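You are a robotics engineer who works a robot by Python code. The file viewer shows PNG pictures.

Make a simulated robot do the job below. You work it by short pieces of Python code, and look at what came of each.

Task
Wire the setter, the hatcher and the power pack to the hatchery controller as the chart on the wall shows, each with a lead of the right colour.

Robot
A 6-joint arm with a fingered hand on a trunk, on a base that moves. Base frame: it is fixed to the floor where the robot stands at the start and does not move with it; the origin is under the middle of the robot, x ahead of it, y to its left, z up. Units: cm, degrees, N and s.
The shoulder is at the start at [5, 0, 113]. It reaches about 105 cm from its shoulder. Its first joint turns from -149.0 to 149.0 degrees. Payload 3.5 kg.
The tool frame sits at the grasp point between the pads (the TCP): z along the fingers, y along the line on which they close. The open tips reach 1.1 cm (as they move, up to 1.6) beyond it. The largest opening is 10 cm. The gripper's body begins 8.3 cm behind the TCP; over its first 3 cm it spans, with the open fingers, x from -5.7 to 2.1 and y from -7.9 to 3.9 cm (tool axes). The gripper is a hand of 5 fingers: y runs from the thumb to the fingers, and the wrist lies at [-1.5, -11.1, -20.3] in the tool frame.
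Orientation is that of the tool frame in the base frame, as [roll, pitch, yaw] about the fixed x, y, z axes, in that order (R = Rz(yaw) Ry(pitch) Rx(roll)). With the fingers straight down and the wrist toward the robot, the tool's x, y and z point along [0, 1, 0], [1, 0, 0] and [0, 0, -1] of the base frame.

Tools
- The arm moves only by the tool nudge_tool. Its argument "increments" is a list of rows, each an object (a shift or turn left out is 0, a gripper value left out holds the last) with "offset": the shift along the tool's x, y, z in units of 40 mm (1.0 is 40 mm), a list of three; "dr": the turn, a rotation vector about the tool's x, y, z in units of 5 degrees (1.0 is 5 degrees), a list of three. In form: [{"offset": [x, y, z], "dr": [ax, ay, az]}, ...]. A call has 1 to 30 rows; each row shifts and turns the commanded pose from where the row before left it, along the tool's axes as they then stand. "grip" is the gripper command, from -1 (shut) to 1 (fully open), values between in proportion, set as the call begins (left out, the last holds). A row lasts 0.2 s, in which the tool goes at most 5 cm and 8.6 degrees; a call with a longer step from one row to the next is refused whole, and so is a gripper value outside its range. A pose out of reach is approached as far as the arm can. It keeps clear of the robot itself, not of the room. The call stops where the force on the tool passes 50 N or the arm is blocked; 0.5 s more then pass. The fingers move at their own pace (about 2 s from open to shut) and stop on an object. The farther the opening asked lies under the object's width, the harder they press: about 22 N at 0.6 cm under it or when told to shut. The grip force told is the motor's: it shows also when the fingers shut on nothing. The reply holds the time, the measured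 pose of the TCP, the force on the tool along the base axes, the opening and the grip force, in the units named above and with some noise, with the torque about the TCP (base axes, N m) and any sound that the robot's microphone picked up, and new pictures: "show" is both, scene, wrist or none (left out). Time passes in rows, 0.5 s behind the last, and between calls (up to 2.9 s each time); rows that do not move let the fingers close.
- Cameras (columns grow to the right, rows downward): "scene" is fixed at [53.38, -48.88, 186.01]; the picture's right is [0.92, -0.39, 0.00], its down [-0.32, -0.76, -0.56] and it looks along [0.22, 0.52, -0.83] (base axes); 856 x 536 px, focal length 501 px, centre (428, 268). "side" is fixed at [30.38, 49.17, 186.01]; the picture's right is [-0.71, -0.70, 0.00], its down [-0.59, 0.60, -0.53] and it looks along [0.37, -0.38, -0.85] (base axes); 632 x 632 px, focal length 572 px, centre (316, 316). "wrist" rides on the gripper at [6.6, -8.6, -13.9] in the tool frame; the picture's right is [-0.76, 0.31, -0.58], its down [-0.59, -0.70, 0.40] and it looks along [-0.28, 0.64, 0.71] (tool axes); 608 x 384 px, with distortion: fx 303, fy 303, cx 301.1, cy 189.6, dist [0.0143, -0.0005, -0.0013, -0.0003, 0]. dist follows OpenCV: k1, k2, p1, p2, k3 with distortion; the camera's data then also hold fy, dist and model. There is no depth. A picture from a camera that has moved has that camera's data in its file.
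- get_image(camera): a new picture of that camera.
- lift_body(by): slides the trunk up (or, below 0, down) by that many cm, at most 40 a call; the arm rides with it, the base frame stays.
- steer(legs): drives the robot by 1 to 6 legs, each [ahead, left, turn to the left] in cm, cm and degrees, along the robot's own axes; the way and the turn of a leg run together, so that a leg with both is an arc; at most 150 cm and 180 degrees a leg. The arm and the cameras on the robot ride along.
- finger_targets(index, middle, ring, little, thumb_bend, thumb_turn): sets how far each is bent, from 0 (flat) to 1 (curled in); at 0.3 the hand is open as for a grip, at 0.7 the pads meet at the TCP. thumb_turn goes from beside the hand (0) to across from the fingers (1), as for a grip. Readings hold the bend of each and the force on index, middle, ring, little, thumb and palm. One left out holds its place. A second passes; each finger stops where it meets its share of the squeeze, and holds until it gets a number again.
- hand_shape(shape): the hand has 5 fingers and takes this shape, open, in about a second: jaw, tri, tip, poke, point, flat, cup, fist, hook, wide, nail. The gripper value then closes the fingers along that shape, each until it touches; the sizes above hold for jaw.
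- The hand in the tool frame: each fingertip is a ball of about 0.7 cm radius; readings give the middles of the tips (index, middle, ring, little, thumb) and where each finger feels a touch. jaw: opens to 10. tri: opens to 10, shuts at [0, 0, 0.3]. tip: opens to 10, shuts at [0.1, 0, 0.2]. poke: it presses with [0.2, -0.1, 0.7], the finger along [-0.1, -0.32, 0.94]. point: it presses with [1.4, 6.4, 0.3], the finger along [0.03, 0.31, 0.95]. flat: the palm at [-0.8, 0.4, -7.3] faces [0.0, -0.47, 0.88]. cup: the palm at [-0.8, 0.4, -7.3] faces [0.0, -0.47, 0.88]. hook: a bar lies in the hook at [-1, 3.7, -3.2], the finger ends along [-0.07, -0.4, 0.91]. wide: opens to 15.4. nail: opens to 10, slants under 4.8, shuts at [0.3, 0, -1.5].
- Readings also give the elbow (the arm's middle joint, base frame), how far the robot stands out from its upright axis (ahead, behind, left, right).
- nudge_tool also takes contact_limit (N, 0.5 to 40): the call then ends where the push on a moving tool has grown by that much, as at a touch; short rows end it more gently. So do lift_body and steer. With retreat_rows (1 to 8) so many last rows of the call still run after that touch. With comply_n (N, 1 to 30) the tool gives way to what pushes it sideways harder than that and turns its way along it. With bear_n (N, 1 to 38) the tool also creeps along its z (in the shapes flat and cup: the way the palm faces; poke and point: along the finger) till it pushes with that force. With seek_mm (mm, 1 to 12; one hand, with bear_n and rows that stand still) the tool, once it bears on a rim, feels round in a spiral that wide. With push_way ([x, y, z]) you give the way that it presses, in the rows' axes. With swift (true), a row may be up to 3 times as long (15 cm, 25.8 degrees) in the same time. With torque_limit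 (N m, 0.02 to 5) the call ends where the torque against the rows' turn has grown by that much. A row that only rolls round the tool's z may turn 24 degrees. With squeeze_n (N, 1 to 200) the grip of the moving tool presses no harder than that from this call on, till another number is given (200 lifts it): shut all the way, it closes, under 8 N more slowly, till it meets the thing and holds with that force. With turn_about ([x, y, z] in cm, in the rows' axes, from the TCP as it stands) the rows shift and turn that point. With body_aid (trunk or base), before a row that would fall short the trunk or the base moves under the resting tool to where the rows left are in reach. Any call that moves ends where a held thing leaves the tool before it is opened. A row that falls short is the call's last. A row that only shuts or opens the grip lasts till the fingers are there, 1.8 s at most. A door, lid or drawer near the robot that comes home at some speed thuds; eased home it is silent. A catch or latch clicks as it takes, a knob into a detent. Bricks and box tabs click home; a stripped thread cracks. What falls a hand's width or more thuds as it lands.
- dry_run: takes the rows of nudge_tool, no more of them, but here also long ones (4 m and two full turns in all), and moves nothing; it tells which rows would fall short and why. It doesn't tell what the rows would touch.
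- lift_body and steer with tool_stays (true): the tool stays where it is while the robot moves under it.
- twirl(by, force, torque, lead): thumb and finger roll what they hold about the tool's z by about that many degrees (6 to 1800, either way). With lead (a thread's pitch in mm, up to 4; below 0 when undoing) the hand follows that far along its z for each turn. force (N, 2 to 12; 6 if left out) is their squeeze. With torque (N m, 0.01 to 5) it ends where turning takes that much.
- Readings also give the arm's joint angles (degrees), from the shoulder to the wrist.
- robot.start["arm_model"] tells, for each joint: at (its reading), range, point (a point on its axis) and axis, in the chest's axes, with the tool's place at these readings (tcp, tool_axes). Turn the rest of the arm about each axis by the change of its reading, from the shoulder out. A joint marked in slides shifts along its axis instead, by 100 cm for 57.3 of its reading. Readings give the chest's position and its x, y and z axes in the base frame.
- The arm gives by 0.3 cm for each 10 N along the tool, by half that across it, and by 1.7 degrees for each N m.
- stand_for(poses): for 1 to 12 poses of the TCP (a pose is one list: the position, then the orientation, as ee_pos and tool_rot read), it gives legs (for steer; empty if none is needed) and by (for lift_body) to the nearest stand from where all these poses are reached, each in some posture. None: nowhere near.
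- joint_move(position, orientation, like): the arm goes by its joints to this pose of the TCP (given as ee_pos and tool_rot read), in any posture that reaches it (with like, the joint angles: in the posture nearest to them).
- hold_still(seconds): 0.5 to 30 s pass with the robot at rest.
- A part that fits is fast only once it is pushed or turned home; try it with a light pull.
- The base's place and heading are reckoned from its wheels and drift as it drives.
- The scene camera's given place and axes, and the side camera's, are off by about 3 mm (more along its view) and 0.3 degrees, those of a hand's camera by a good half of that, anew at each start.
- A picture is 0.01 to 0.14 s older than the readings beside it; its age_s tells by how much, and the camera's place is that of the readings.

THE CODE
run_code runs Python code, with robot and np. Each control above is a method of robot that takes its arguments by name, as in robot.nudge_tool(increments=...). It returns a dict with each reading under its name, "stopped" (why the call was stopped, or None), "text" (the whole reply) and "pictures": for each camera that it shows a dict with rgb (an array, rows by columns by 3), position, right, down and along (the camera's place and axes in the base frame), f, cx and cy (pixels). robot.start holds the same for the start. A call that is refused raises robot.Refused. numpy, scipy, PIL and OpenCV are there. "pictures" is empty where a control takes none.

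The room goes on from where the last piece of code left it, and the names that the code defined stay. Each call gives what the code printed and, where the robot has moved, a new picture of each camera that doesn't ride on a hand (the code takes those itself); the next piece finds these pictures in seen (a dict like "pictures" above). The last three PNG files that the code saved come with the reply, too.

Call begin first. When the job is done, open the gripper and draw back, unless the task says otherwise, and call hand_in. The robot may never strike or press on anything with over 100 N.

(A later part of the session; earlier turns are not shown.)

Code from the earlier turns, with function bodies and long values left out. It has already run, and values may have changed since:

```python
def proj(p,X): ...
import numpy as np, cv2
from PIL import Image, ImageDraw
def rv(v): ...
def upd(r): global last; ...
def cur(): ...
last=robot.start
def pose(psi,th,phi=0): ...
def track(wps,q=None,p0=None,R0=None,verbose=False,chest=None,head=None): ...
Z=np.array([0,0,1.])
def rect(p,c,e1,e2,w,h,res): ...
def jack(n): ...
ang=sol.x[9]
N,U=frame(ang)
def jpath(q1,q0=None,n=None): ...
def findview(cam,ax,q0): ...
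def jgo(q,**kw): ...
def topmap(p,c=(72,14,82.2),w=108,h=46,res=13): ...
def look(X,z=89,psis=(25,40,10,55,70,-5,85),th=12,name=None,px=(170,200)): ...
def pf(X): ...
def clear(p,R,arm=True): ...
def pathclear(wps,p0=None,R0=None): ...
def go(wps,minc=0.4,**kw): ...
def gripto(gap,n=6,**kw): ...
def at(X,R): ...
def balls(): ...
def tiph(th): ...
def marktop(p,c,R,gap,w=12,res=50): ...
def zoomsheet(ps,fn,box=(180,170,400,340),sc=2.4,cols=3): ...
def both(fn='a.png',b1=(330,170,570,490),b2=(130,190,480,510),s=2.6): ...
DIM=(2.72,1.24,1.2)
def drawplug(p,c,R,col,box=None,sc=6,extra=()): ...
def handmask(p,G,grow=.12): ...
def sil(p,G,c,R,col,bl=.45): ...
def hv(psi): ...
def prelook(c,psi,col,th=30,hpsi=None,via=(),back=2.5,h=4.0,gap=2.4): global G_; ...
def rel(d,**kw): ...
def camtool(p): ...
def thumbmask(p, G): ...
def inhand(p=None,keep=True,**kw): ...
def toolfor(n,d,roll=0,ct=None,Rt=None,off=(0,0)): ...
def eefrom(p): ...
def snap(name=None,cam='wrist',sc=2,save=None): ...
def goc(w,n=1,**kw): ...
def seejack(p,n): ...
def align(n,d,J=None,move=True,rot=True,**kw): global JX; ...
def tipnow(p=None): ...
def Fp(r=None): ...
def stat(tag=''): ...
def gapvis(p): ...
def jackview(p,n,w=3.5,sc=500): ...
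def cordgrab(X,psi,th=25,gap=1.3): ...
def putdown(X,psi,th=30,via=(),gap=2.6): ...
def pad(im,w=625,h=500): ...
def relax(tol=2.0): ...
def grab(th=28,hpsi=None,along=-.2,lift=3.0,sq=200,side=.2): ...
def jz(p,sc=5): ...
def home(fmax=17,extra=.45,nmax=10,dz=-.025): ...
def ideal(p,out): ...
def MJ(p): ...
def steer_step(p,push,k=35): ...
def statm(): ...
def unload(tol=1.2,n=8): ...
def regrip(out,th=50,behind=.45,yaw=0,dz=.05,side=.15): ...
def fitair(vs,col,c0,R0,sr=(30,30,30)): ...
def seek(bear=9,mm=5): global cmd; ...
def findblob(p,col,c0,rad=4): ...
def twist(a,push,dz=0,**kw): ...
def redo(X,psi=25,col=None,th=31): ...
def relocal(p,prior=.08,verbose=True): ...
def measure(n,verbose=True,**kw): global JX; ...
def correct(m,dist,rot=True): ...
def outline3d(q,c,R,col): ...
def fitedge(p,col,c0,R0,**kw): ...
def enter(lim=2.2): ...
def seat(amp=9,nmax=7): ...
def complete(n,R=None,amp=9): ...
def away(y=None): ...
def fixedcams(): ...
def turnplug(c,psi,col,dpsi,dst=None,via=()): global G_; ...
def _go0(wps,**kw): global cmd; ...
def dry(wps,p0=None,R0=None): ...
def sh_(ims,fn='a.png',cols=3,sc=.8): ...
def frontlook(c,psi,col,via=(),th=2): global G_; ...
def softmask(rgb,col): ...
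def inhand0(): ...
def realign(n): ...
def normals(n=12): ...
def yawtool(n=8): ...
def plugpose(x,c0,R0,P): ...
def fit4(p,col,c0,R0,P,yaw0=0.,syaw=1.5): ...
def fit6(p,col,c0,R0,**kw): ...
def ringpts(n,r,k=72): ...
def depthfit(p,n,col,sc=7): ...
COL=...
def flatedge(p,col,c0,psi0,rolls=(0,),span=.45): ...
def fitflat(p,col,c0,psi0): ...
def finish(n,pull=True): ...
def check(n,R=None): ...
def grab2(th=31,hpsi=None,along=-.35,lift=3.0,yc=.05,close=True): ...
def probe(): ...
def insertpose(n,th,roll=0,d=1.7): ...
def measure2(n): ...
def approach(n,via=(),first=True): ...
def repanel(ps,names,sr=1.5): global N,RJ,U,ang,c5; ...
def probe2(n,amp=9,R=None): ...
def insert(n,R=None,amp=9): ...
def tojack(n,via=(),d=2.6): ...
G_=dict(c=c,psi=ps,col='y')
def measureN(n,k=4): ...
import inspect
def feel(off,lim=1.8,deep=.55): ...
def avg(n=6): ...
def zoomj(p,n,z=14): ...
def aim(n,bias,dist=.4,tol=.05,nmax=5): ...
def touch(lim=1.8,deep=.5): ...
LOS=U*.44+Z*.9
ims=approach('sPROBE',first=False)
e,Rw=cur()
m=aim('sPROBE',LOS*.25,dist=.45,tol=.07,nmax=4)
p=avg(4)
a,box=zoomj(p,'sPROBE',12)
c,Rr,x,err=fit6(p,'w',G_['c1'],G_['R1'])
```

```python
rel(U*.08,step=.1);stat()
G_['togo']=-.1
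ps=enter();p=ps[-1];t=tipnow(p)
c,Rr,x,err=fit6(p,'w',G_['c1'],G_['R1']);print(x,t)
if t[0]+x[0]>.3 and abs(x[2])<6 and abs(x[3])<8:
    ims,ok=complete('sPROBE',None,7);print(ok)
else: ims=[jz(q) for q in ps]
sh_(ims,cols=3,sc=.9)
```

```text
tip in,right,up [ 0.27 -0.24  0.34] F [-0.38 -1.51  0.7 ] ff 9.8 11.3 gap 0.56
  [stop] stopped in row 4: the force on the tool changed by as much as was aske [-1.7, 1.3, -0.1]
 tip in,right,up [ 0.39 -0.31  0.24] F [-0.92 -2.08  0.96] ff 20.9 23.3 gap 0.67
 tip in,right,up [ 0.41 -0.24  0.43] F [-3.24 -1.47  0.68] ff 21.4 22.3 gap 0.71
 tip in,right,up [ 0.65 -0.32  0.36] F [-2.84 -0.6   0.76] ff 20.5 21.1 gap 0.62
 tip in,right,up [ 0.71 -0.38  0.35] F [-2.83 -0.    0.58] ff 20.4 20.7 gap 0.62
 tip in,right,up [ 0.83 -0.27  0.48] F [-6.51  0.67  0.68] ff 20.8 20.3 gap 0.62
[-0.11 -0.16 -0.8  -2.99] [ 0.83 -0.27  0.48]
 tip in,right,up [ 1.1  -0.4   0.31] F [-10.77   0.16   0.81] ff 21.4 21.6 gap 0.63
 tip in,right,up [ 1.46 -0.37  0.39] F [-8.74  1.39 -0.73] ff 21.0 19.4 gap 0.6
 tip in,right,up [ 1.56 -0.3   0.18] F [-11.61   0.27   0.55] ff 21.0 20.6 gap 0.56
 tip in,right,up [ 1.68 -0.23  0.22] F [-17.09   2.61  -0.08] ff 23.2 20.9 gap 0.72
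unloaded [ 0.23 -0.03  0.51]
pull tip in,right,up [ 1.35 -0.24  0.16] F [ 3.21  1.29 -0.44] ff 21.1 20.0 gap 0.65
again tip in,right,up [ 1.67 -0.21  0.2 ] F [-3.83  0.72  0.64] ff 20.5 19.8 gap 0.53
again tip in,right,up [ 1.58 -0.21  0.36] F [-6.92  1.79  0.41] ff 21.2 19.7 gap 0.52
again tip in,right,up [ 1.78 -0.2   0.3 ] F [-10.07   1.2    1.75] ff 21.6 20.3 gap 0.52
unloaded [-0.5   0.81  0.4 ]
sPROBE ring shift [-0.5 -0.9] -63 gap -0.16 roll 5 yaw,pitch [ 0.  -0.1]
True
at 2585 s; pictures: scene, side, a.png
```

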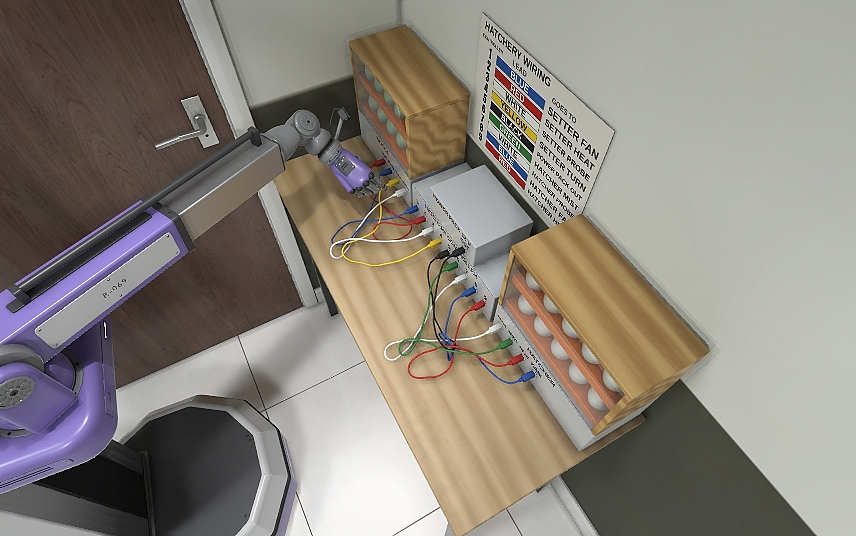

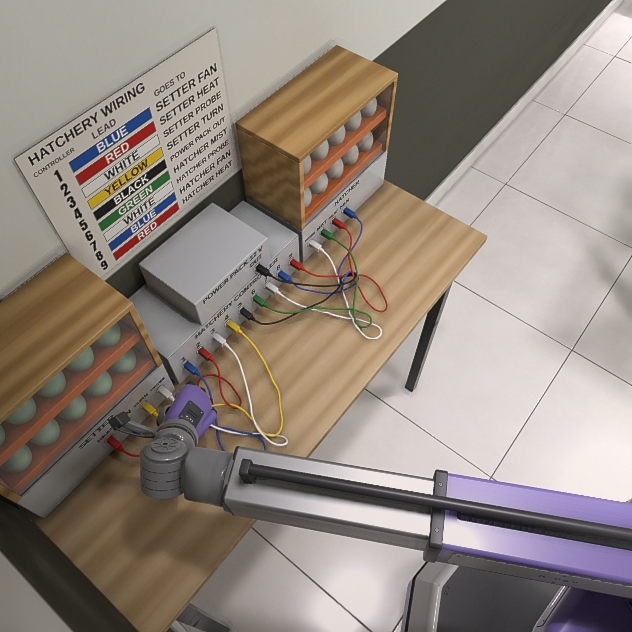

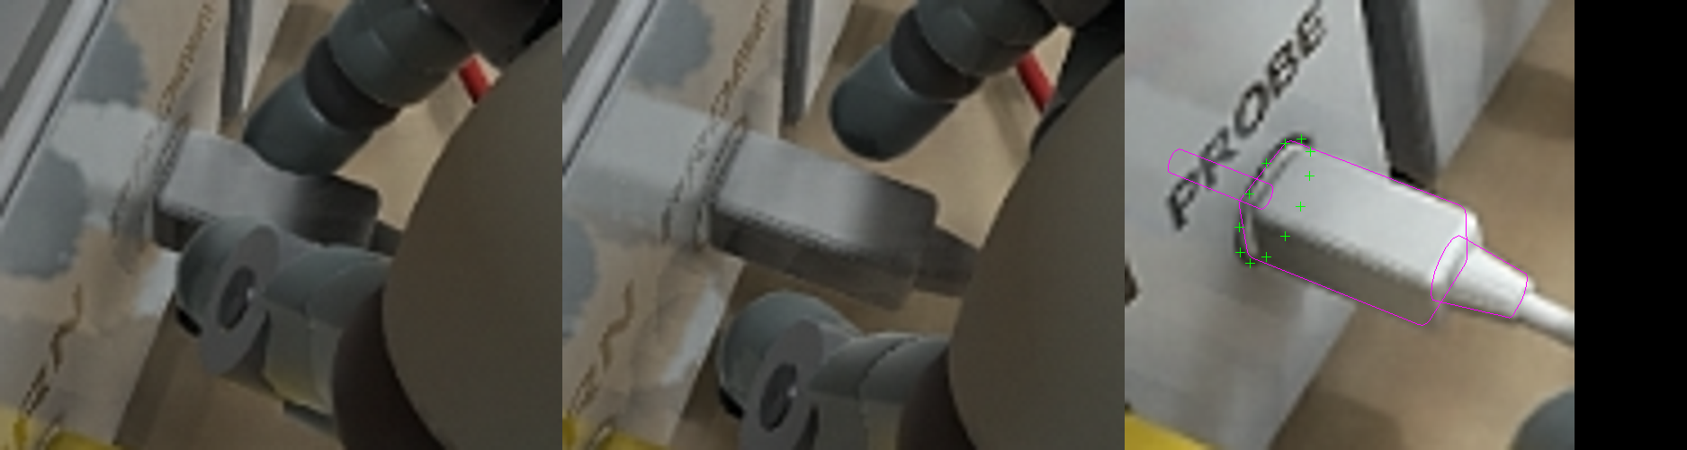

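```python
for n in ['sHEAT','sFAN','sTURN','sPROBE']+[f'c{i}' for i in range(1,10)]+['OUT','hPROBE','hMIST','hHEAT','hFAN']: print(n,np.round(jack(n),1),COL[n])
def hov(n,R=None,b=6,h=4.5,u=1.5): return at(jack(n)-N*b+Z*h+U*u,pose(ang+5,35) if R is None else R)
w=[hov('sTURN',h=5),hov('sFAN',R=rv(N*9)@pose(ang+7,35),h=5,u=0),hov('c1',h=5),hov('c2',h=5),hov('c3',h=5),hov('c4',h=5)]
print(track(w),pathclear(w));print(dry(w))
```

```text
sHEAT [82.3 50.  86.6] r
sFAN [82.7 45.8 86.6] b
sTURN [83.2 41.6 86.6] y
sPROBE [83.6 37.4 86.6] w
c1 [84.3 30.8 86.6] b
c2 [84.7 26.8 86.6] r
c3 [85.1 22.8 86.6] w
c4 [85.5 18.8 86.6] y
c5 [85.9 14.9 86.6] k
c6 [86.4 10.9 86.6] g
c7 [86.8  6.9 86.6] w
c8 [87.2  2.9 86.6] b
c9 [87.6 -1.1 86.6] r
OUT [86.6  8.9 95. ] k
hPROBE [88.3 -7.7 86.6] w
hMIST [ 88.7 -11.9  86.6] g
hHEAT [ 89.2 -16.1  86.6] r
hFAN [ 89.6 -20.3  86.6] b
(np.float64(11.6), np.float64(2.5), array([-18.6 ,  85.48,   0.  ,  10.31, -46.45, -64.81, 122.49])) (5.8, 'setter', 0)
every row is in reach
fingertips at the last pose, as now bent (base frame): [[79.6, 18.0, 91.6], [76.4, 20.4, 94.0], [74.7, 20.6, 93.9], [73.4, 20.2, 94.0], [78.9, 21.7, 91.6]]
at 2585 s; pictures: scene, side
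```

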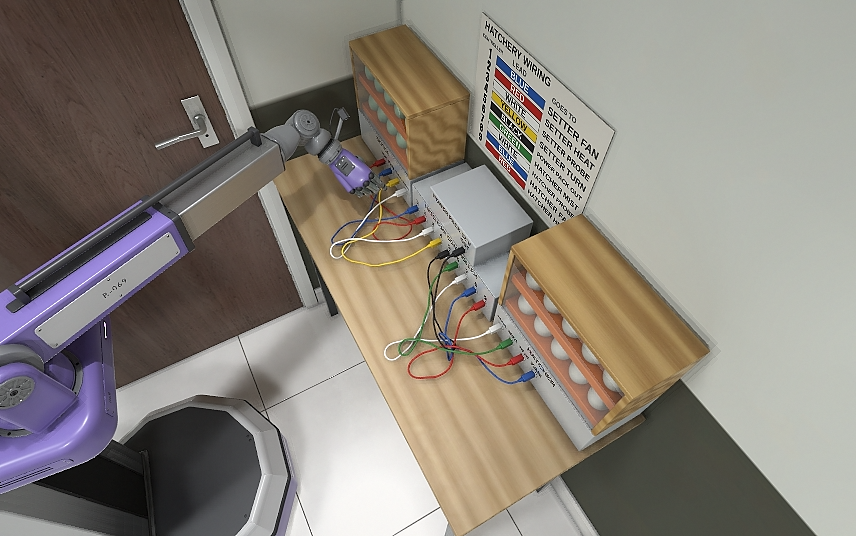

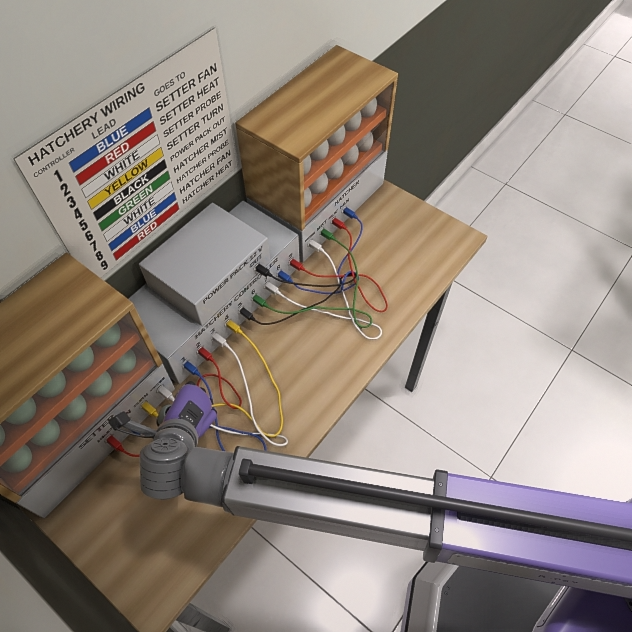

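```python
res={}
def shoot(wp,names):
    go(wp,quiet=True,step=1.5,contact_limit=5);assert not last['stopped']
    upd(robot.hold_still(seconds=.6));p=relocal(avg(3),verbose=False)
    for n in names: res[n]=depthfit(p,n,COL[n])
    return p
p1=shoot([hov('sTURN',h=5,b=5)],['sHEAT','sFAN','sTURN','sPROBE'])
p2=shoot([hov('c1',h=5,b=5),hov('c2',h=5,b=5)],['c1','c2','c3'])
p3=shoot([hov('c4',h=5,b=5)],['c4','c5'])
sh_([res[n] for n in ['sHEAT','sFAN','sTURN','sPROBE','c1','c2','c3','c4','c5']],cols=3,sc=.9)
```

```text
sHEAT ring shift [-2.9  0.1] -50 gap -0.01 roll 17 yaw,pitch [0.5 0.2]
sFAN ring shift [-2.6  0.2] -57 gap 0.03 roll 15 yaw,pitch [-2.8 -1.9]
sTURN ring shift [-2.2  0.3] -36 gap 0.0 roll 11 yaw,pitch [0.2 0.1]
sPROBE ring shift [-2.   0.5] -39 gap 0.1 roll 2 yaw,pitch [-0.3 -0. ]
c1 ring shift [-1.  -1.8] -57 gap -0.01 roll 7 yaw,pitch [-0.6 -0.5]
c2 ring shift [-1.1 -1.1] -45 gap 0.02 roll 11 yaw,pitch [-1.8 -1.1]
c3 ring shift [-0.7 -1. ] -30 gap 0.1 roll 6 yaw,pitch [-0.3 -0.1]
c4 ring shift [-1.7  0.5] -56 gap 0.04 roll 11 yaw,pitch [-0.4 -0.4]
c5 ring shift [-1.5  0.3] -35 gap 0.09 roll 6 yaw,pitch [-2.1 -1.4]
at 2599 s; pictures: scene, side, a.png
```

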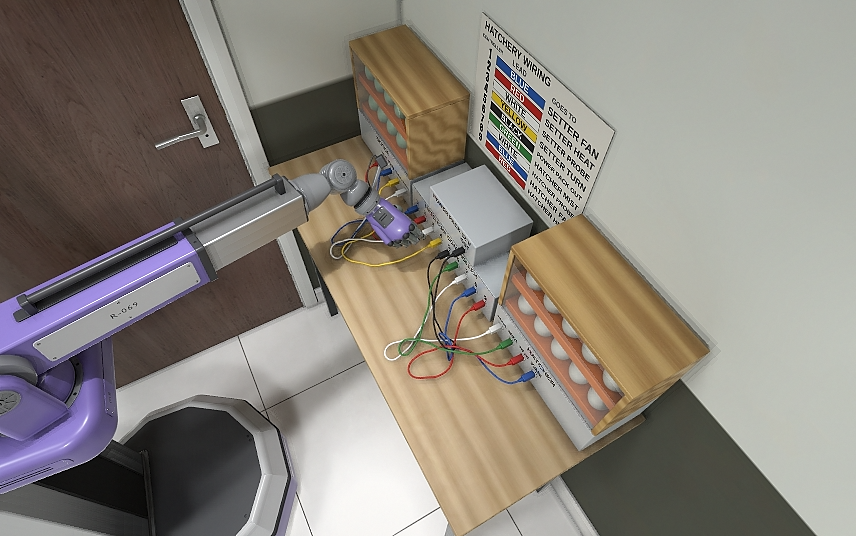

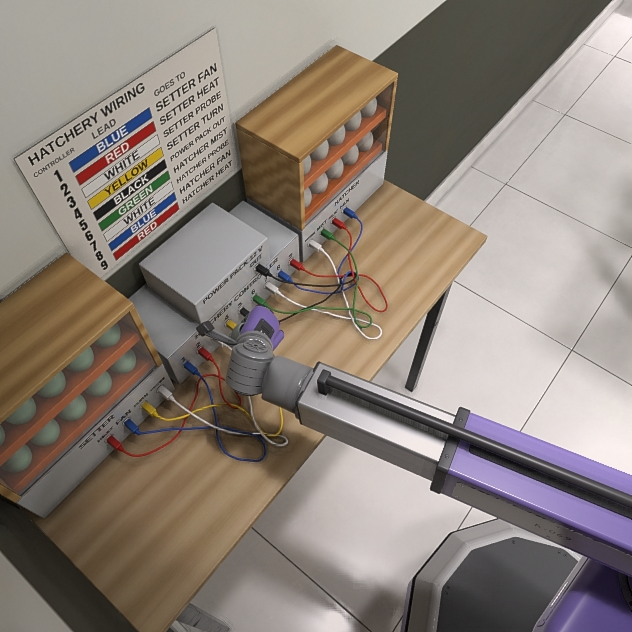

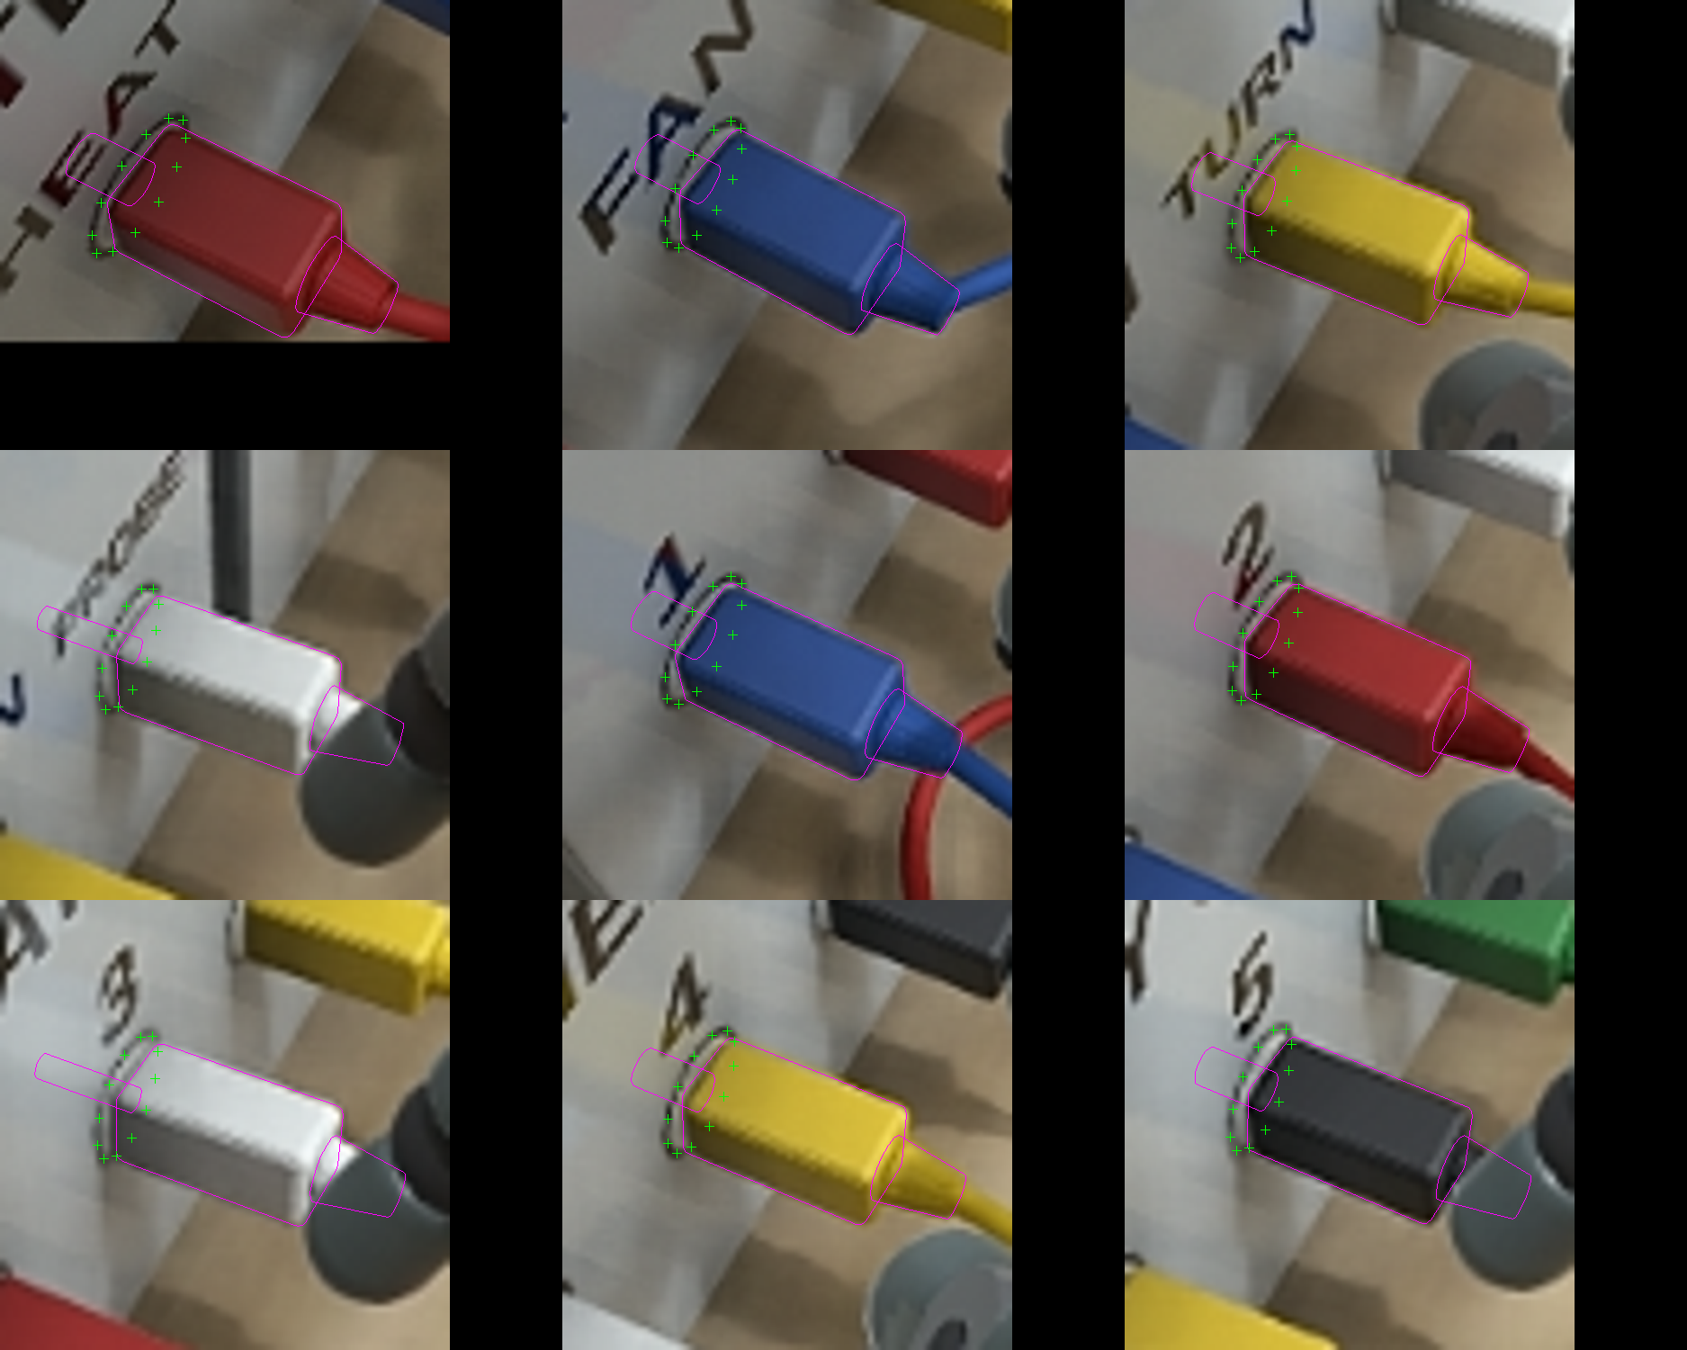

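```python
def hov2(n,u=0,b=5.5,h=4.5,th=20): return at(jack(n)-N*b+Z*h+U*u,pose(ang,th))
w=[hov2('c4',u=-1),hov2('c2',u=-2),hov2('c1',u=2)]
print(track(w),pathclear(w));print(dry(w))
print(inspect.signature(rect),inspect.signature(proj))
```

```text
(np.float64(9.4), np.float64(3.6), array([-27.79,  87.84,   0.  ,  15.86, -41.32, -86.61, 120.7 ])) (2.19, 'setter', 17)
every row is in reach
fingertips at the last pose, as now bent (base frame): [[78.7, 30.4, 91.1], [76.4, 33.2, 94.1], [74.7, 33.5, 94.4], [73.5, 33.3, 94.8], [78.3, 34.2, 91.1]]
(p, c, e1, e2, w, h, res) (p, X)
at 2599 s; pictures: scene, side
```

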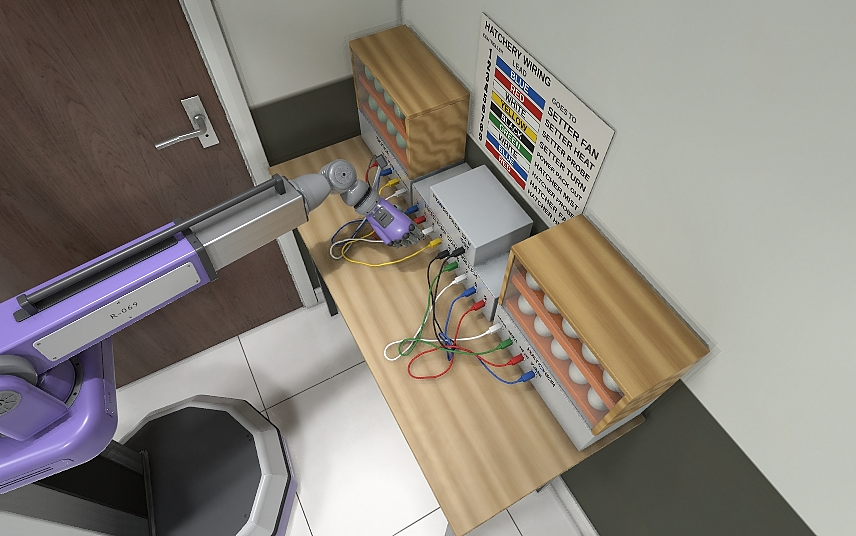

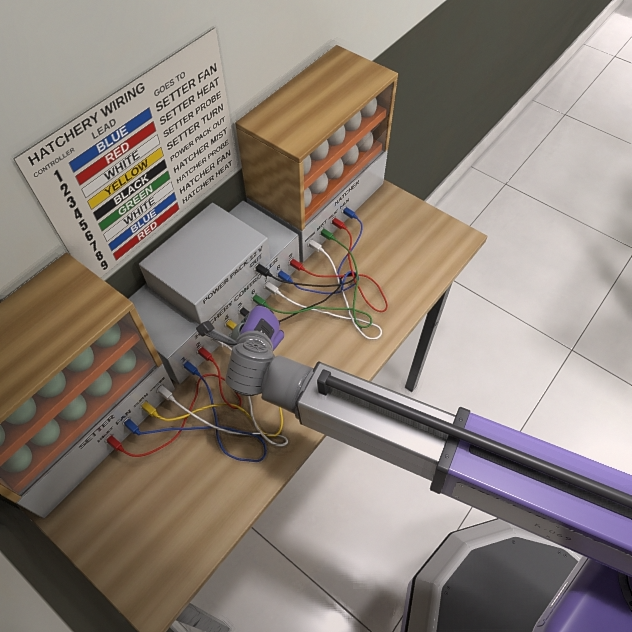

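```python
from PIL import ImageDraw
def strip(p,n0,w=26,res=60):
    c=jack(n0)-N*2.0+Z*.3
    a=np.array(rect(p,c,-U,-N,w,6,res));im=Image.fromarray(a.astype(np.uint8));d=ImageDraw.Draw(im)
    for dn in (0,DIM[0]):
        y=(3+dn-2.0)*res
        for x in range(0,im.width,12): d.line([(x,y),(x+3,y)],fill=(255,0,255))
    return np.array(im)
def shoot2(wp):
    go(wp,quiet=True,step=1.2,contact_limit=5);assert not last['stopped']
    upd(robot.hold_still(seconds=.6));return relocal(avg(4),verbose=False)
q1=shoot2([hov2('c4',u=-1)]);print([(q1['position']-jack('c4'))@v for v in (N,U,Z)])
q2=shoot2([hov2('c2',u=-2),hov2('c1',u=2)])
Image.fromarray(np.vstack([strip(q1,'c3',30),strip(q2,'sPROBE',30)])).save('a.png');print(DIM)
```

```text
[np.float64(-4.257789525221828), np.float64(7.9477934452836205), np.float64(19.790980779622373)]
(2.72, 1.24, 1.2)
at 2608 s; pictures: scene, side, a.png
```

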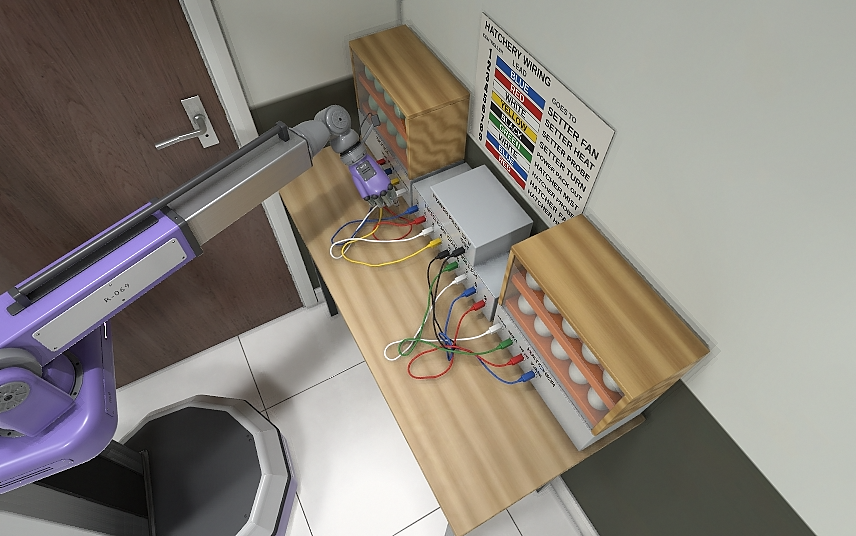

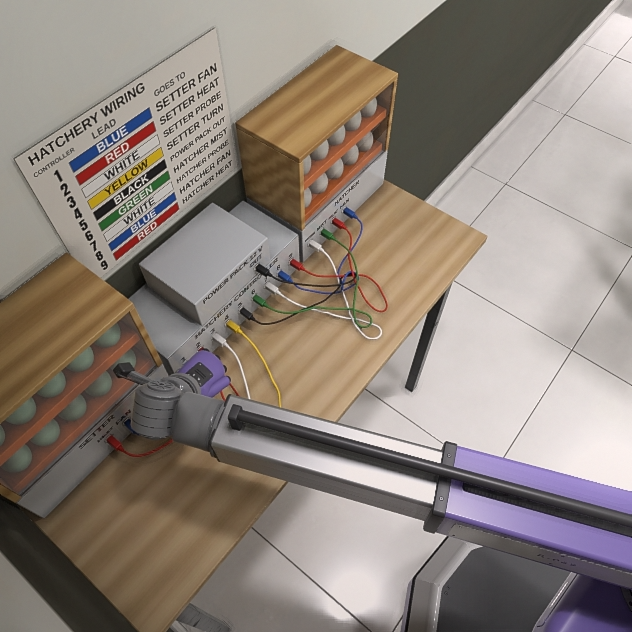

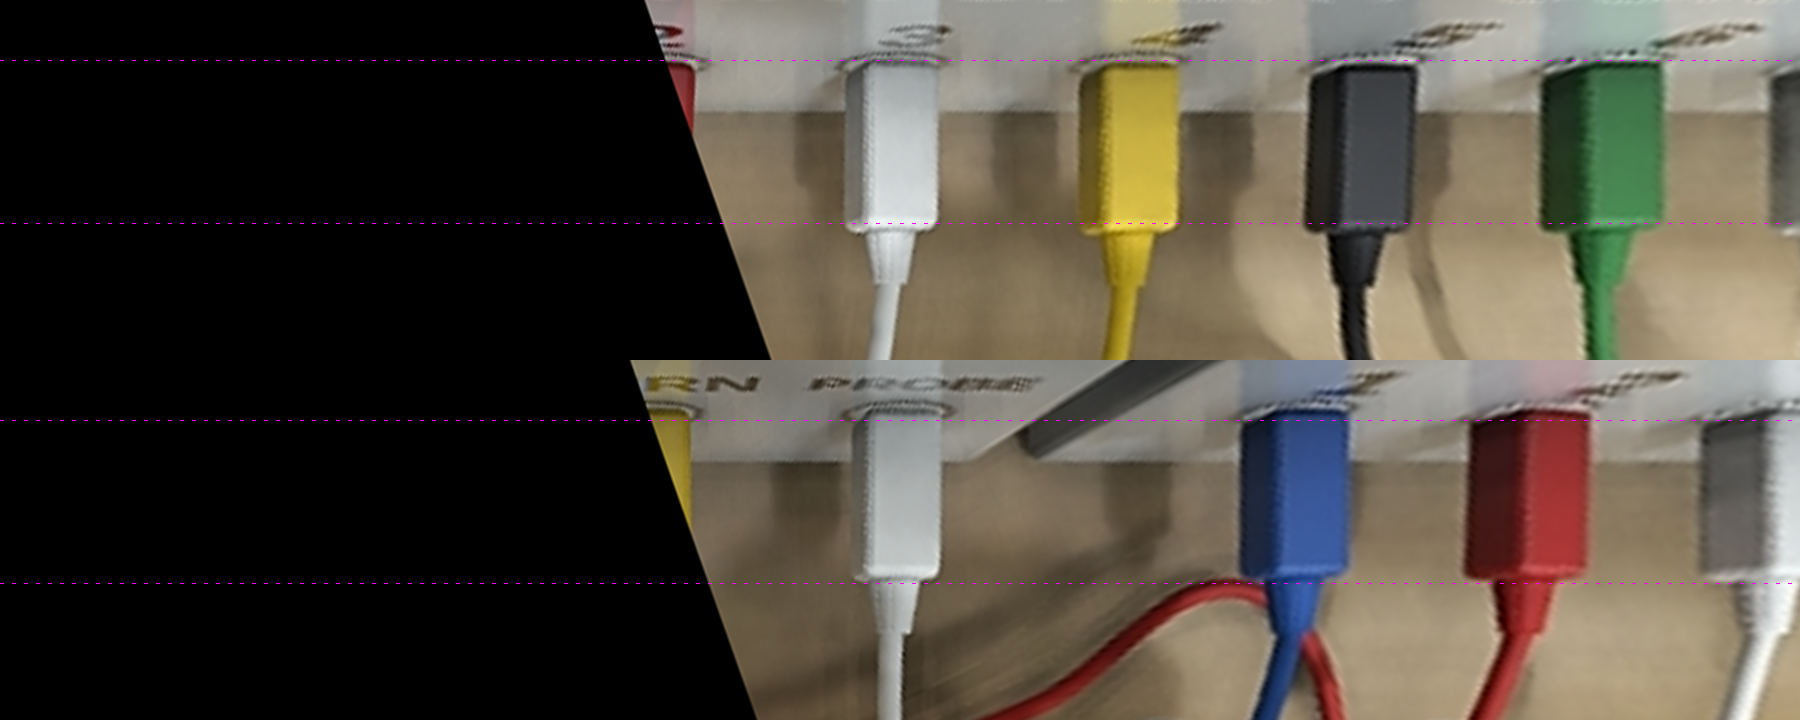

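```python
w=[hov2('c1',u=0,h=11.5,b=7),hov2('c6',h=12,b=6.5),hov2('c8',h=12,b=6,u=-1),hov2('hPROBE',h=11,b=6),hov2('hFAN',h=6,b=5.5,u=0)]
print(track(w),pathclear(w));print(dry(w))
```

```text
(np.float64(10.7), np.float64(1.6), array([ 13.8 ,  88.92,   0.  ,  15.24, -32.44, -61.64,  85.72])) (2.19, 'hatcher', 17)
every row is in reach
fingertips at the last pose, as now bent (base frame): [[84.1, -22.7, 92.6], [81.8, -19.9, 95.5], [80.1, -19.6, 95.9], [78.9, -19.8, 96.3], [83.7, -18.9, 92.6]]
at 2608 s; pictures: scene, side
```

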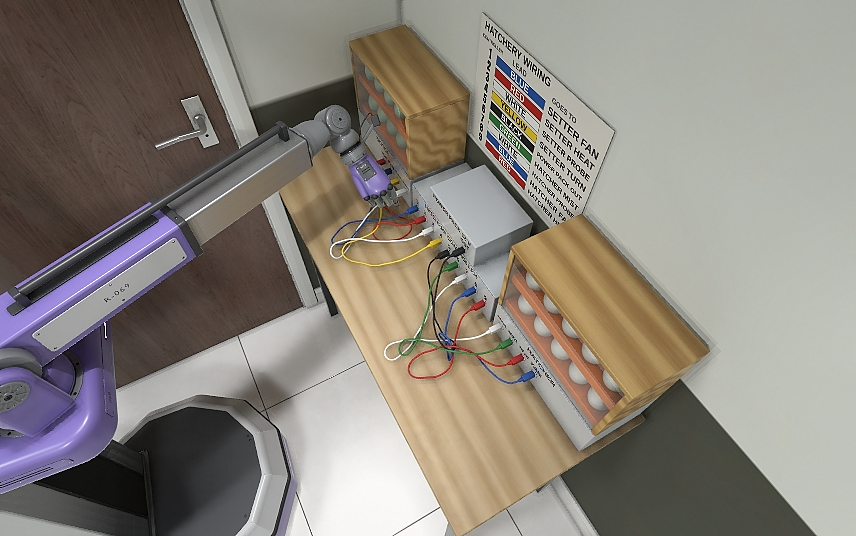

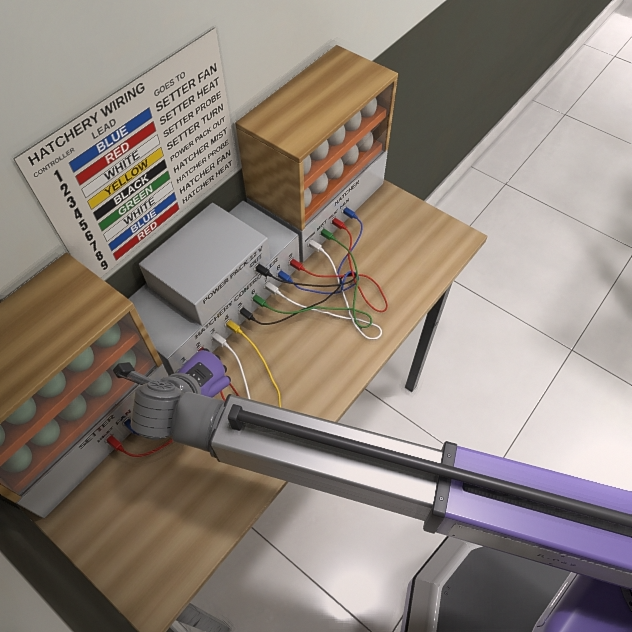

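```python
q3=shoot2(w[:3])
q4=shoot2([w[3]])
q5=shoot2([hov2('hHEAT',h=7,b=5.8,u=-1)])
def strip2(p,n0,du=0,w=24,res=60):
    c=jack(n0)-N*2.0+Z*.3+U*du
    a=np.array(rect(p,c,-U,-N,w,6,res));im=Image.fromarray(a.astype(np.uint8));d=ImageDraw.Draw(im)
    for dn in (0,DIM[0]):
        y=(3+dn-2.0)*res
        for x in range(0,im.width,12): d.line([(x,y),(x+3,y)],fill=(255,0,255))
    return np.array(im)
Image.fromarray(np.vstack([strip2(q3,'c8',0),strip2(q3,'OUT',-6),strip2(q4,'hPROBE',0),strip2(q5,'hHEAT',2)])).save('a.png')
r_=depthfit(q3,'OUT','k')
for n in ['c7','c8','c9']: res[n]=depthfit(q3,n,COL[n])
for n in ['hPROBE','hMIST','hHEAT','hFAN']: res[n]=depthfit(q5,n,COL[n])
sh_([r_]+[res[n] for n in ['c7','c8','c9','hPROBE','hMIST','hHEAT','hFAN']],fn='b.png',cols=4,sc=.7)
```

```text
OUT ring shift [-0.4 -1. ] -63 gap -0.0 roll 0 yaw,pitch [ 0.7 -1.2]
c7 ring shift [-0.4 -0.7] -18 gap 0.05 roll 4 yaw,pitch [0.5 0.6]
c8 ring shift [-0.1 -1. ] -33 gap 0.04 roll 5 yaw,pitch [-0.9 -0.1]
c9 ring shift [ 3.6 -1.2] -28 gap -0.22 roll -20 yaw,pitch [-0.2 -0.2]
hPROBE ring shift [-2.5  1.2] -14 gap -0.13 roll 23 yaw,pitch [0.5 0.4]
hMIST ring shift [-2.3  1.9] -31 gap 0.01 roll 14 yaw,pitch [-0.8 -0.7]
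hHEAT ring shift [-1.5  1.1] -29 gap 0.02 roll 12 yaw,pitch [-2.7 -1.8]
hFAN ring shift [-1.5  1.4] -41 gap 0.08 roll 11 yaw,pitch [-2.7 -1.6]
at 2635 s; pictures: scene, side, a.png, b.png
```

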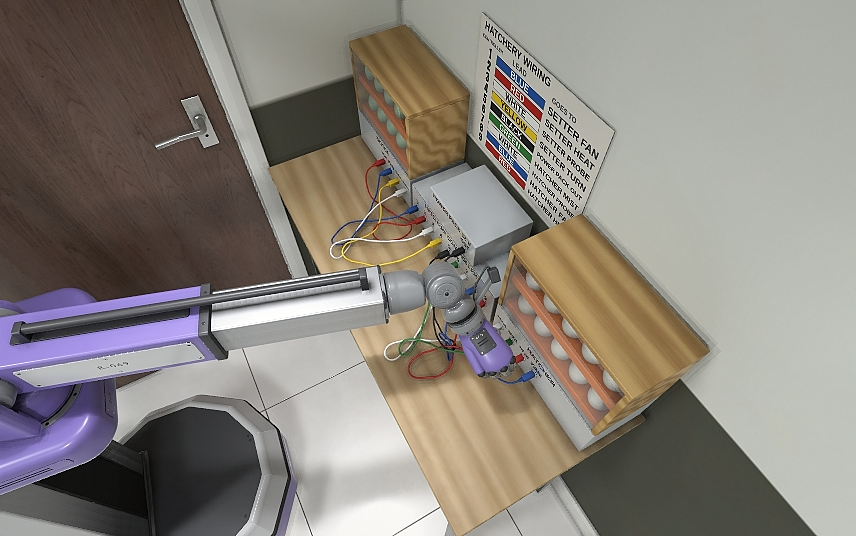

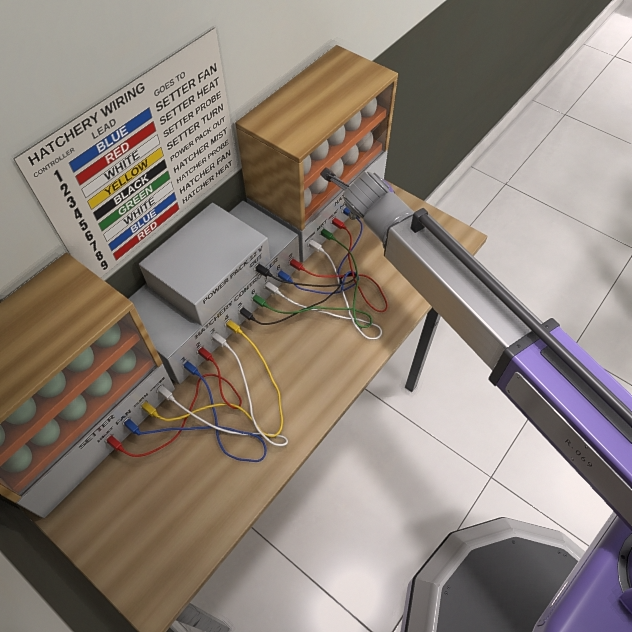

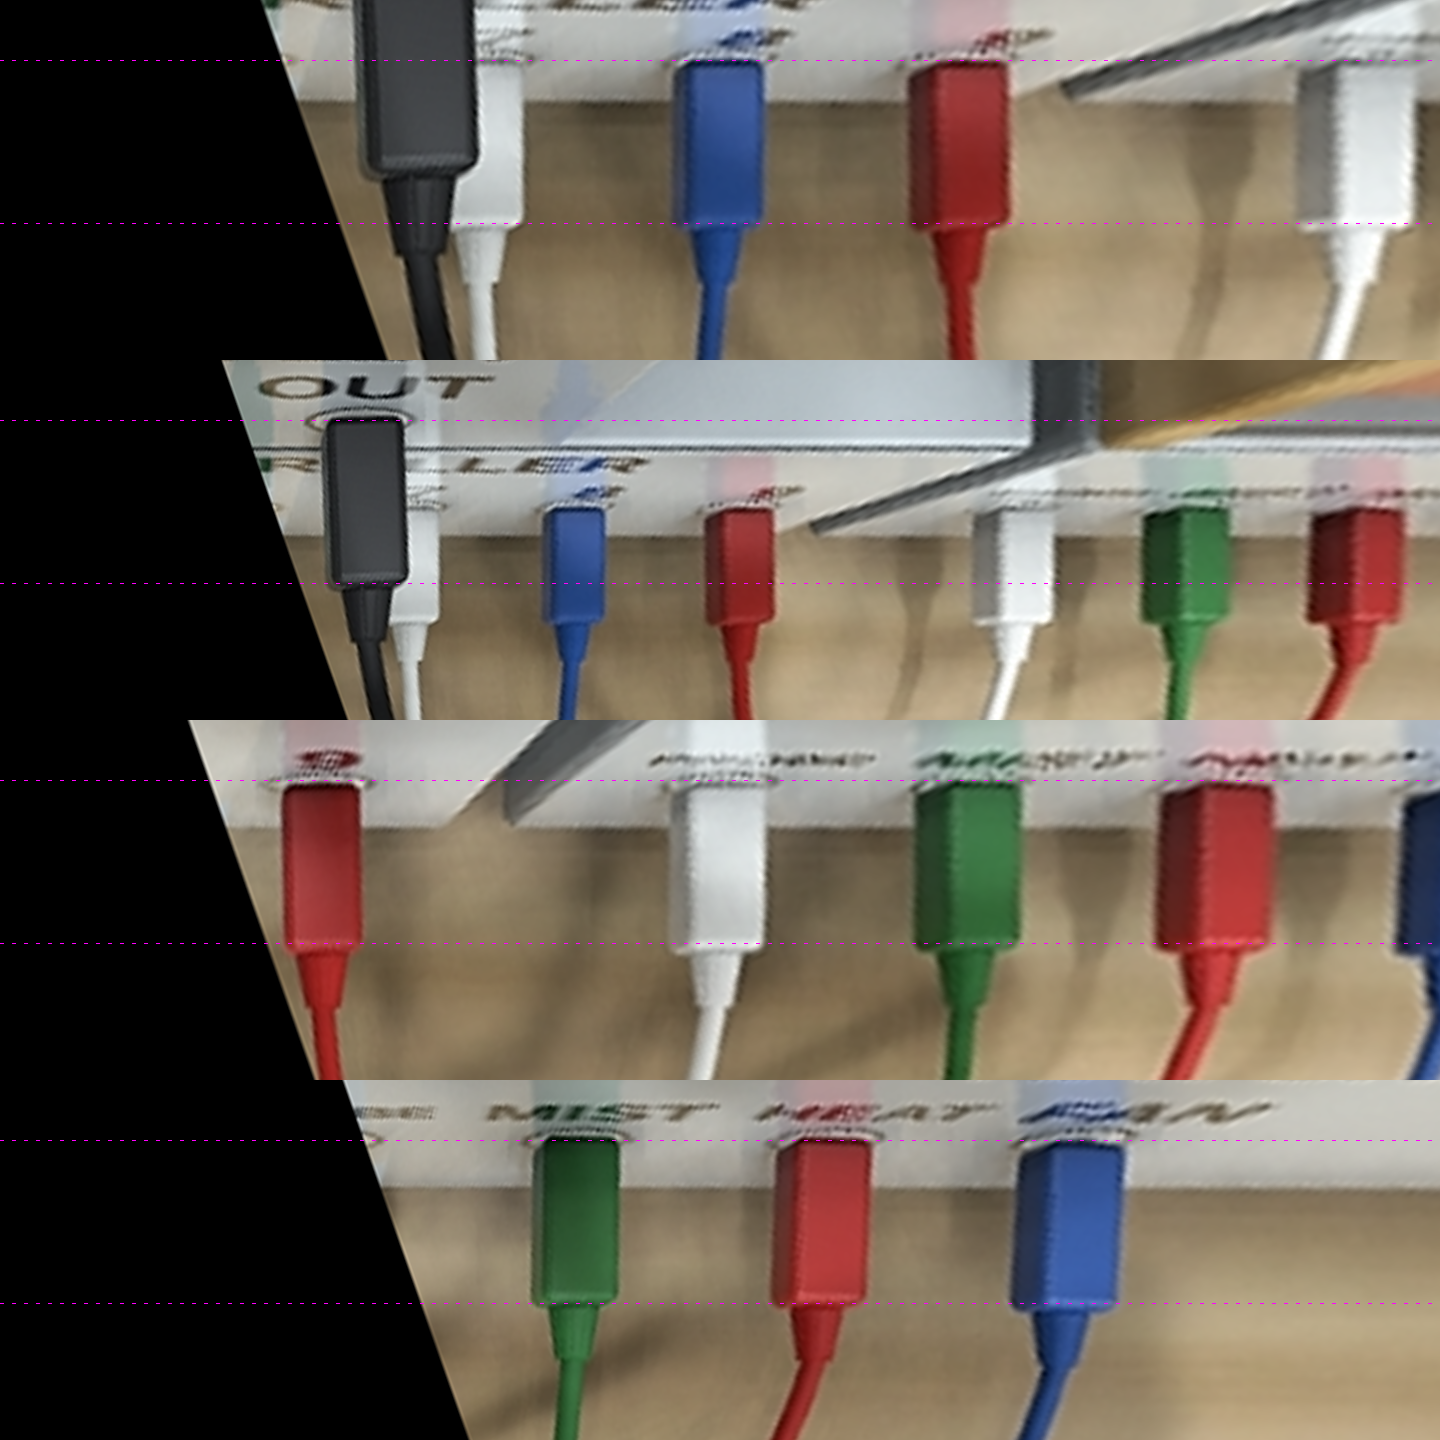

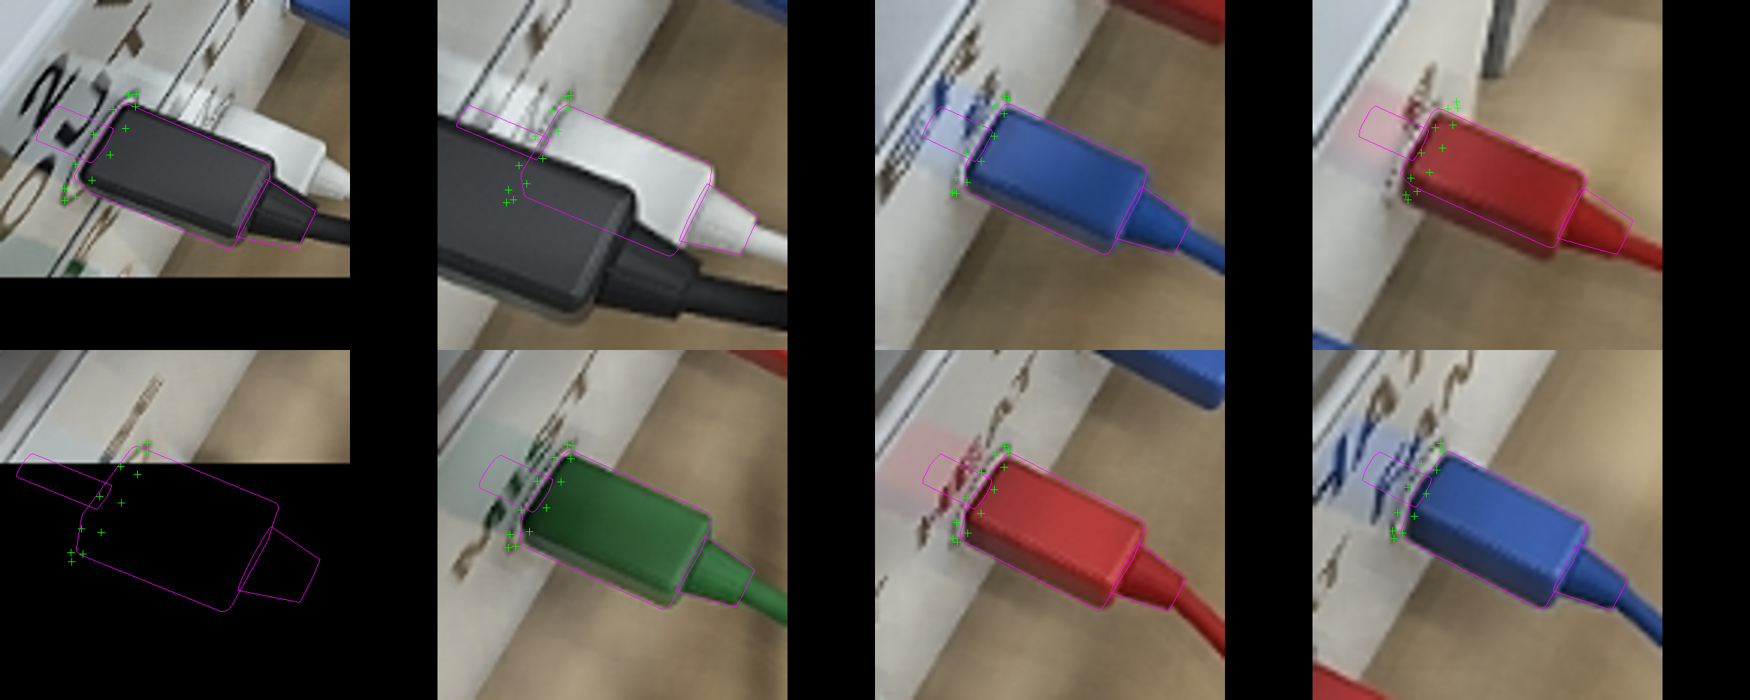

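```python
n='hFAN'
Rp=rv([0,0,ang-2])@rv([9,0,0]);Rt=pose(0,35).T;Rh=Rp@Rt.T
ct=np.array([.44,0,.48]);pc=jack(n)-N*(.08+DIM[0]/2)+U*.05
P=pc-Rh@ct
w=[at(P+Z*4.5-N*2,Rh),at(P+Z*2.2,Rh),at(P,Rh),at(P+N*.5,Rh)]
print(track(w),pathclear(w),clear(*w[-1]));print(dry(w));print(last['finger_gap'],last['fingertips'])
```

```text
(np.float64(9.7), np.float64(2.7), array([ 15.39,  83.47,   0.  ,  15.75, -24.99, -47.45,  96.19])) (1.66, 'hatcher', 0) (1.66, 'hatcher', 0)
every row is in reach
fingertips at the last pose, as now bent (base frame): [[88.2, -22.2, 86.6], [85.3, -19.8, 89.4], [83.7, -19.4, 89.4], [82.4, -19.6, 89.4], [88.0, -18.4, 87.2]]
2.73 [[0.02, 1.76, 0.29], [-0.89, -1.23, -3.24], [-2.31, -1.67, -4.13], [-3.31, -1.59, -4.95], [-0.05, -2.03, 0.32]]
at 2635 s; pictures: scene, side
```

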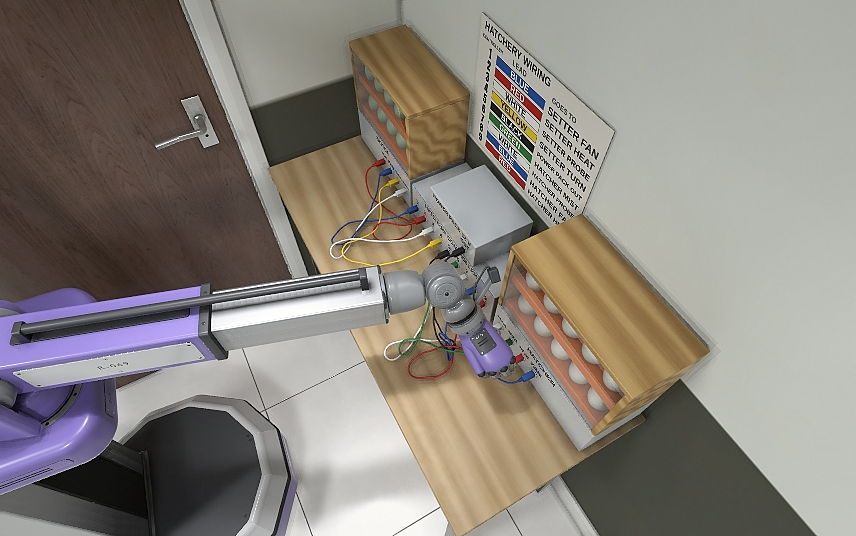

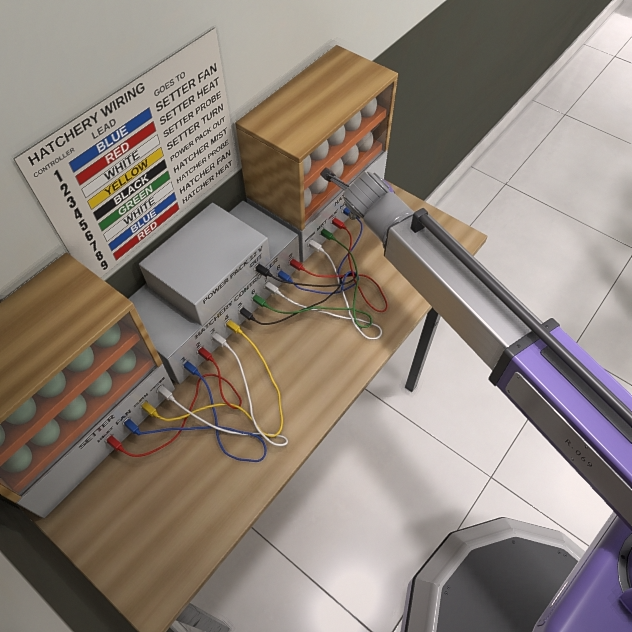

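```python
go(w[:2],quiet=True,step=1.0,contact_limit=3,grip=2.3/5-1);print(last['stopped'])
upd(robot.hold_still(seconds=.6));p0=avg(3);p=relocal(p0,verbose=False)
print('reloc shift',p['ee'][0]-p0['ee'][0],last['fingertips'][0],last['fingertips'][4])
i1=depthfit(p,'hFAN','b');i2=depthfit(p,'hHEAT','r')
sh_([i1,i2,p],cols=3,sc=1)
```

```text
None
reloc shift [0. 0. 0.] [0.02, 1.76, 0.29] [-0.05, -2.03, 0.32]
hFAN ring shift [-1.1  2.1] -36 gap 0.07 roll 7 yaw,pitch [-3.4 -1.6]
hHEAT ring shift [-1.7  2.6] -35 gap 0.02 roll 6 yaw,pitch [-2.7 -1. ]
at 2639 s; pictures: scene, side, a.png
```

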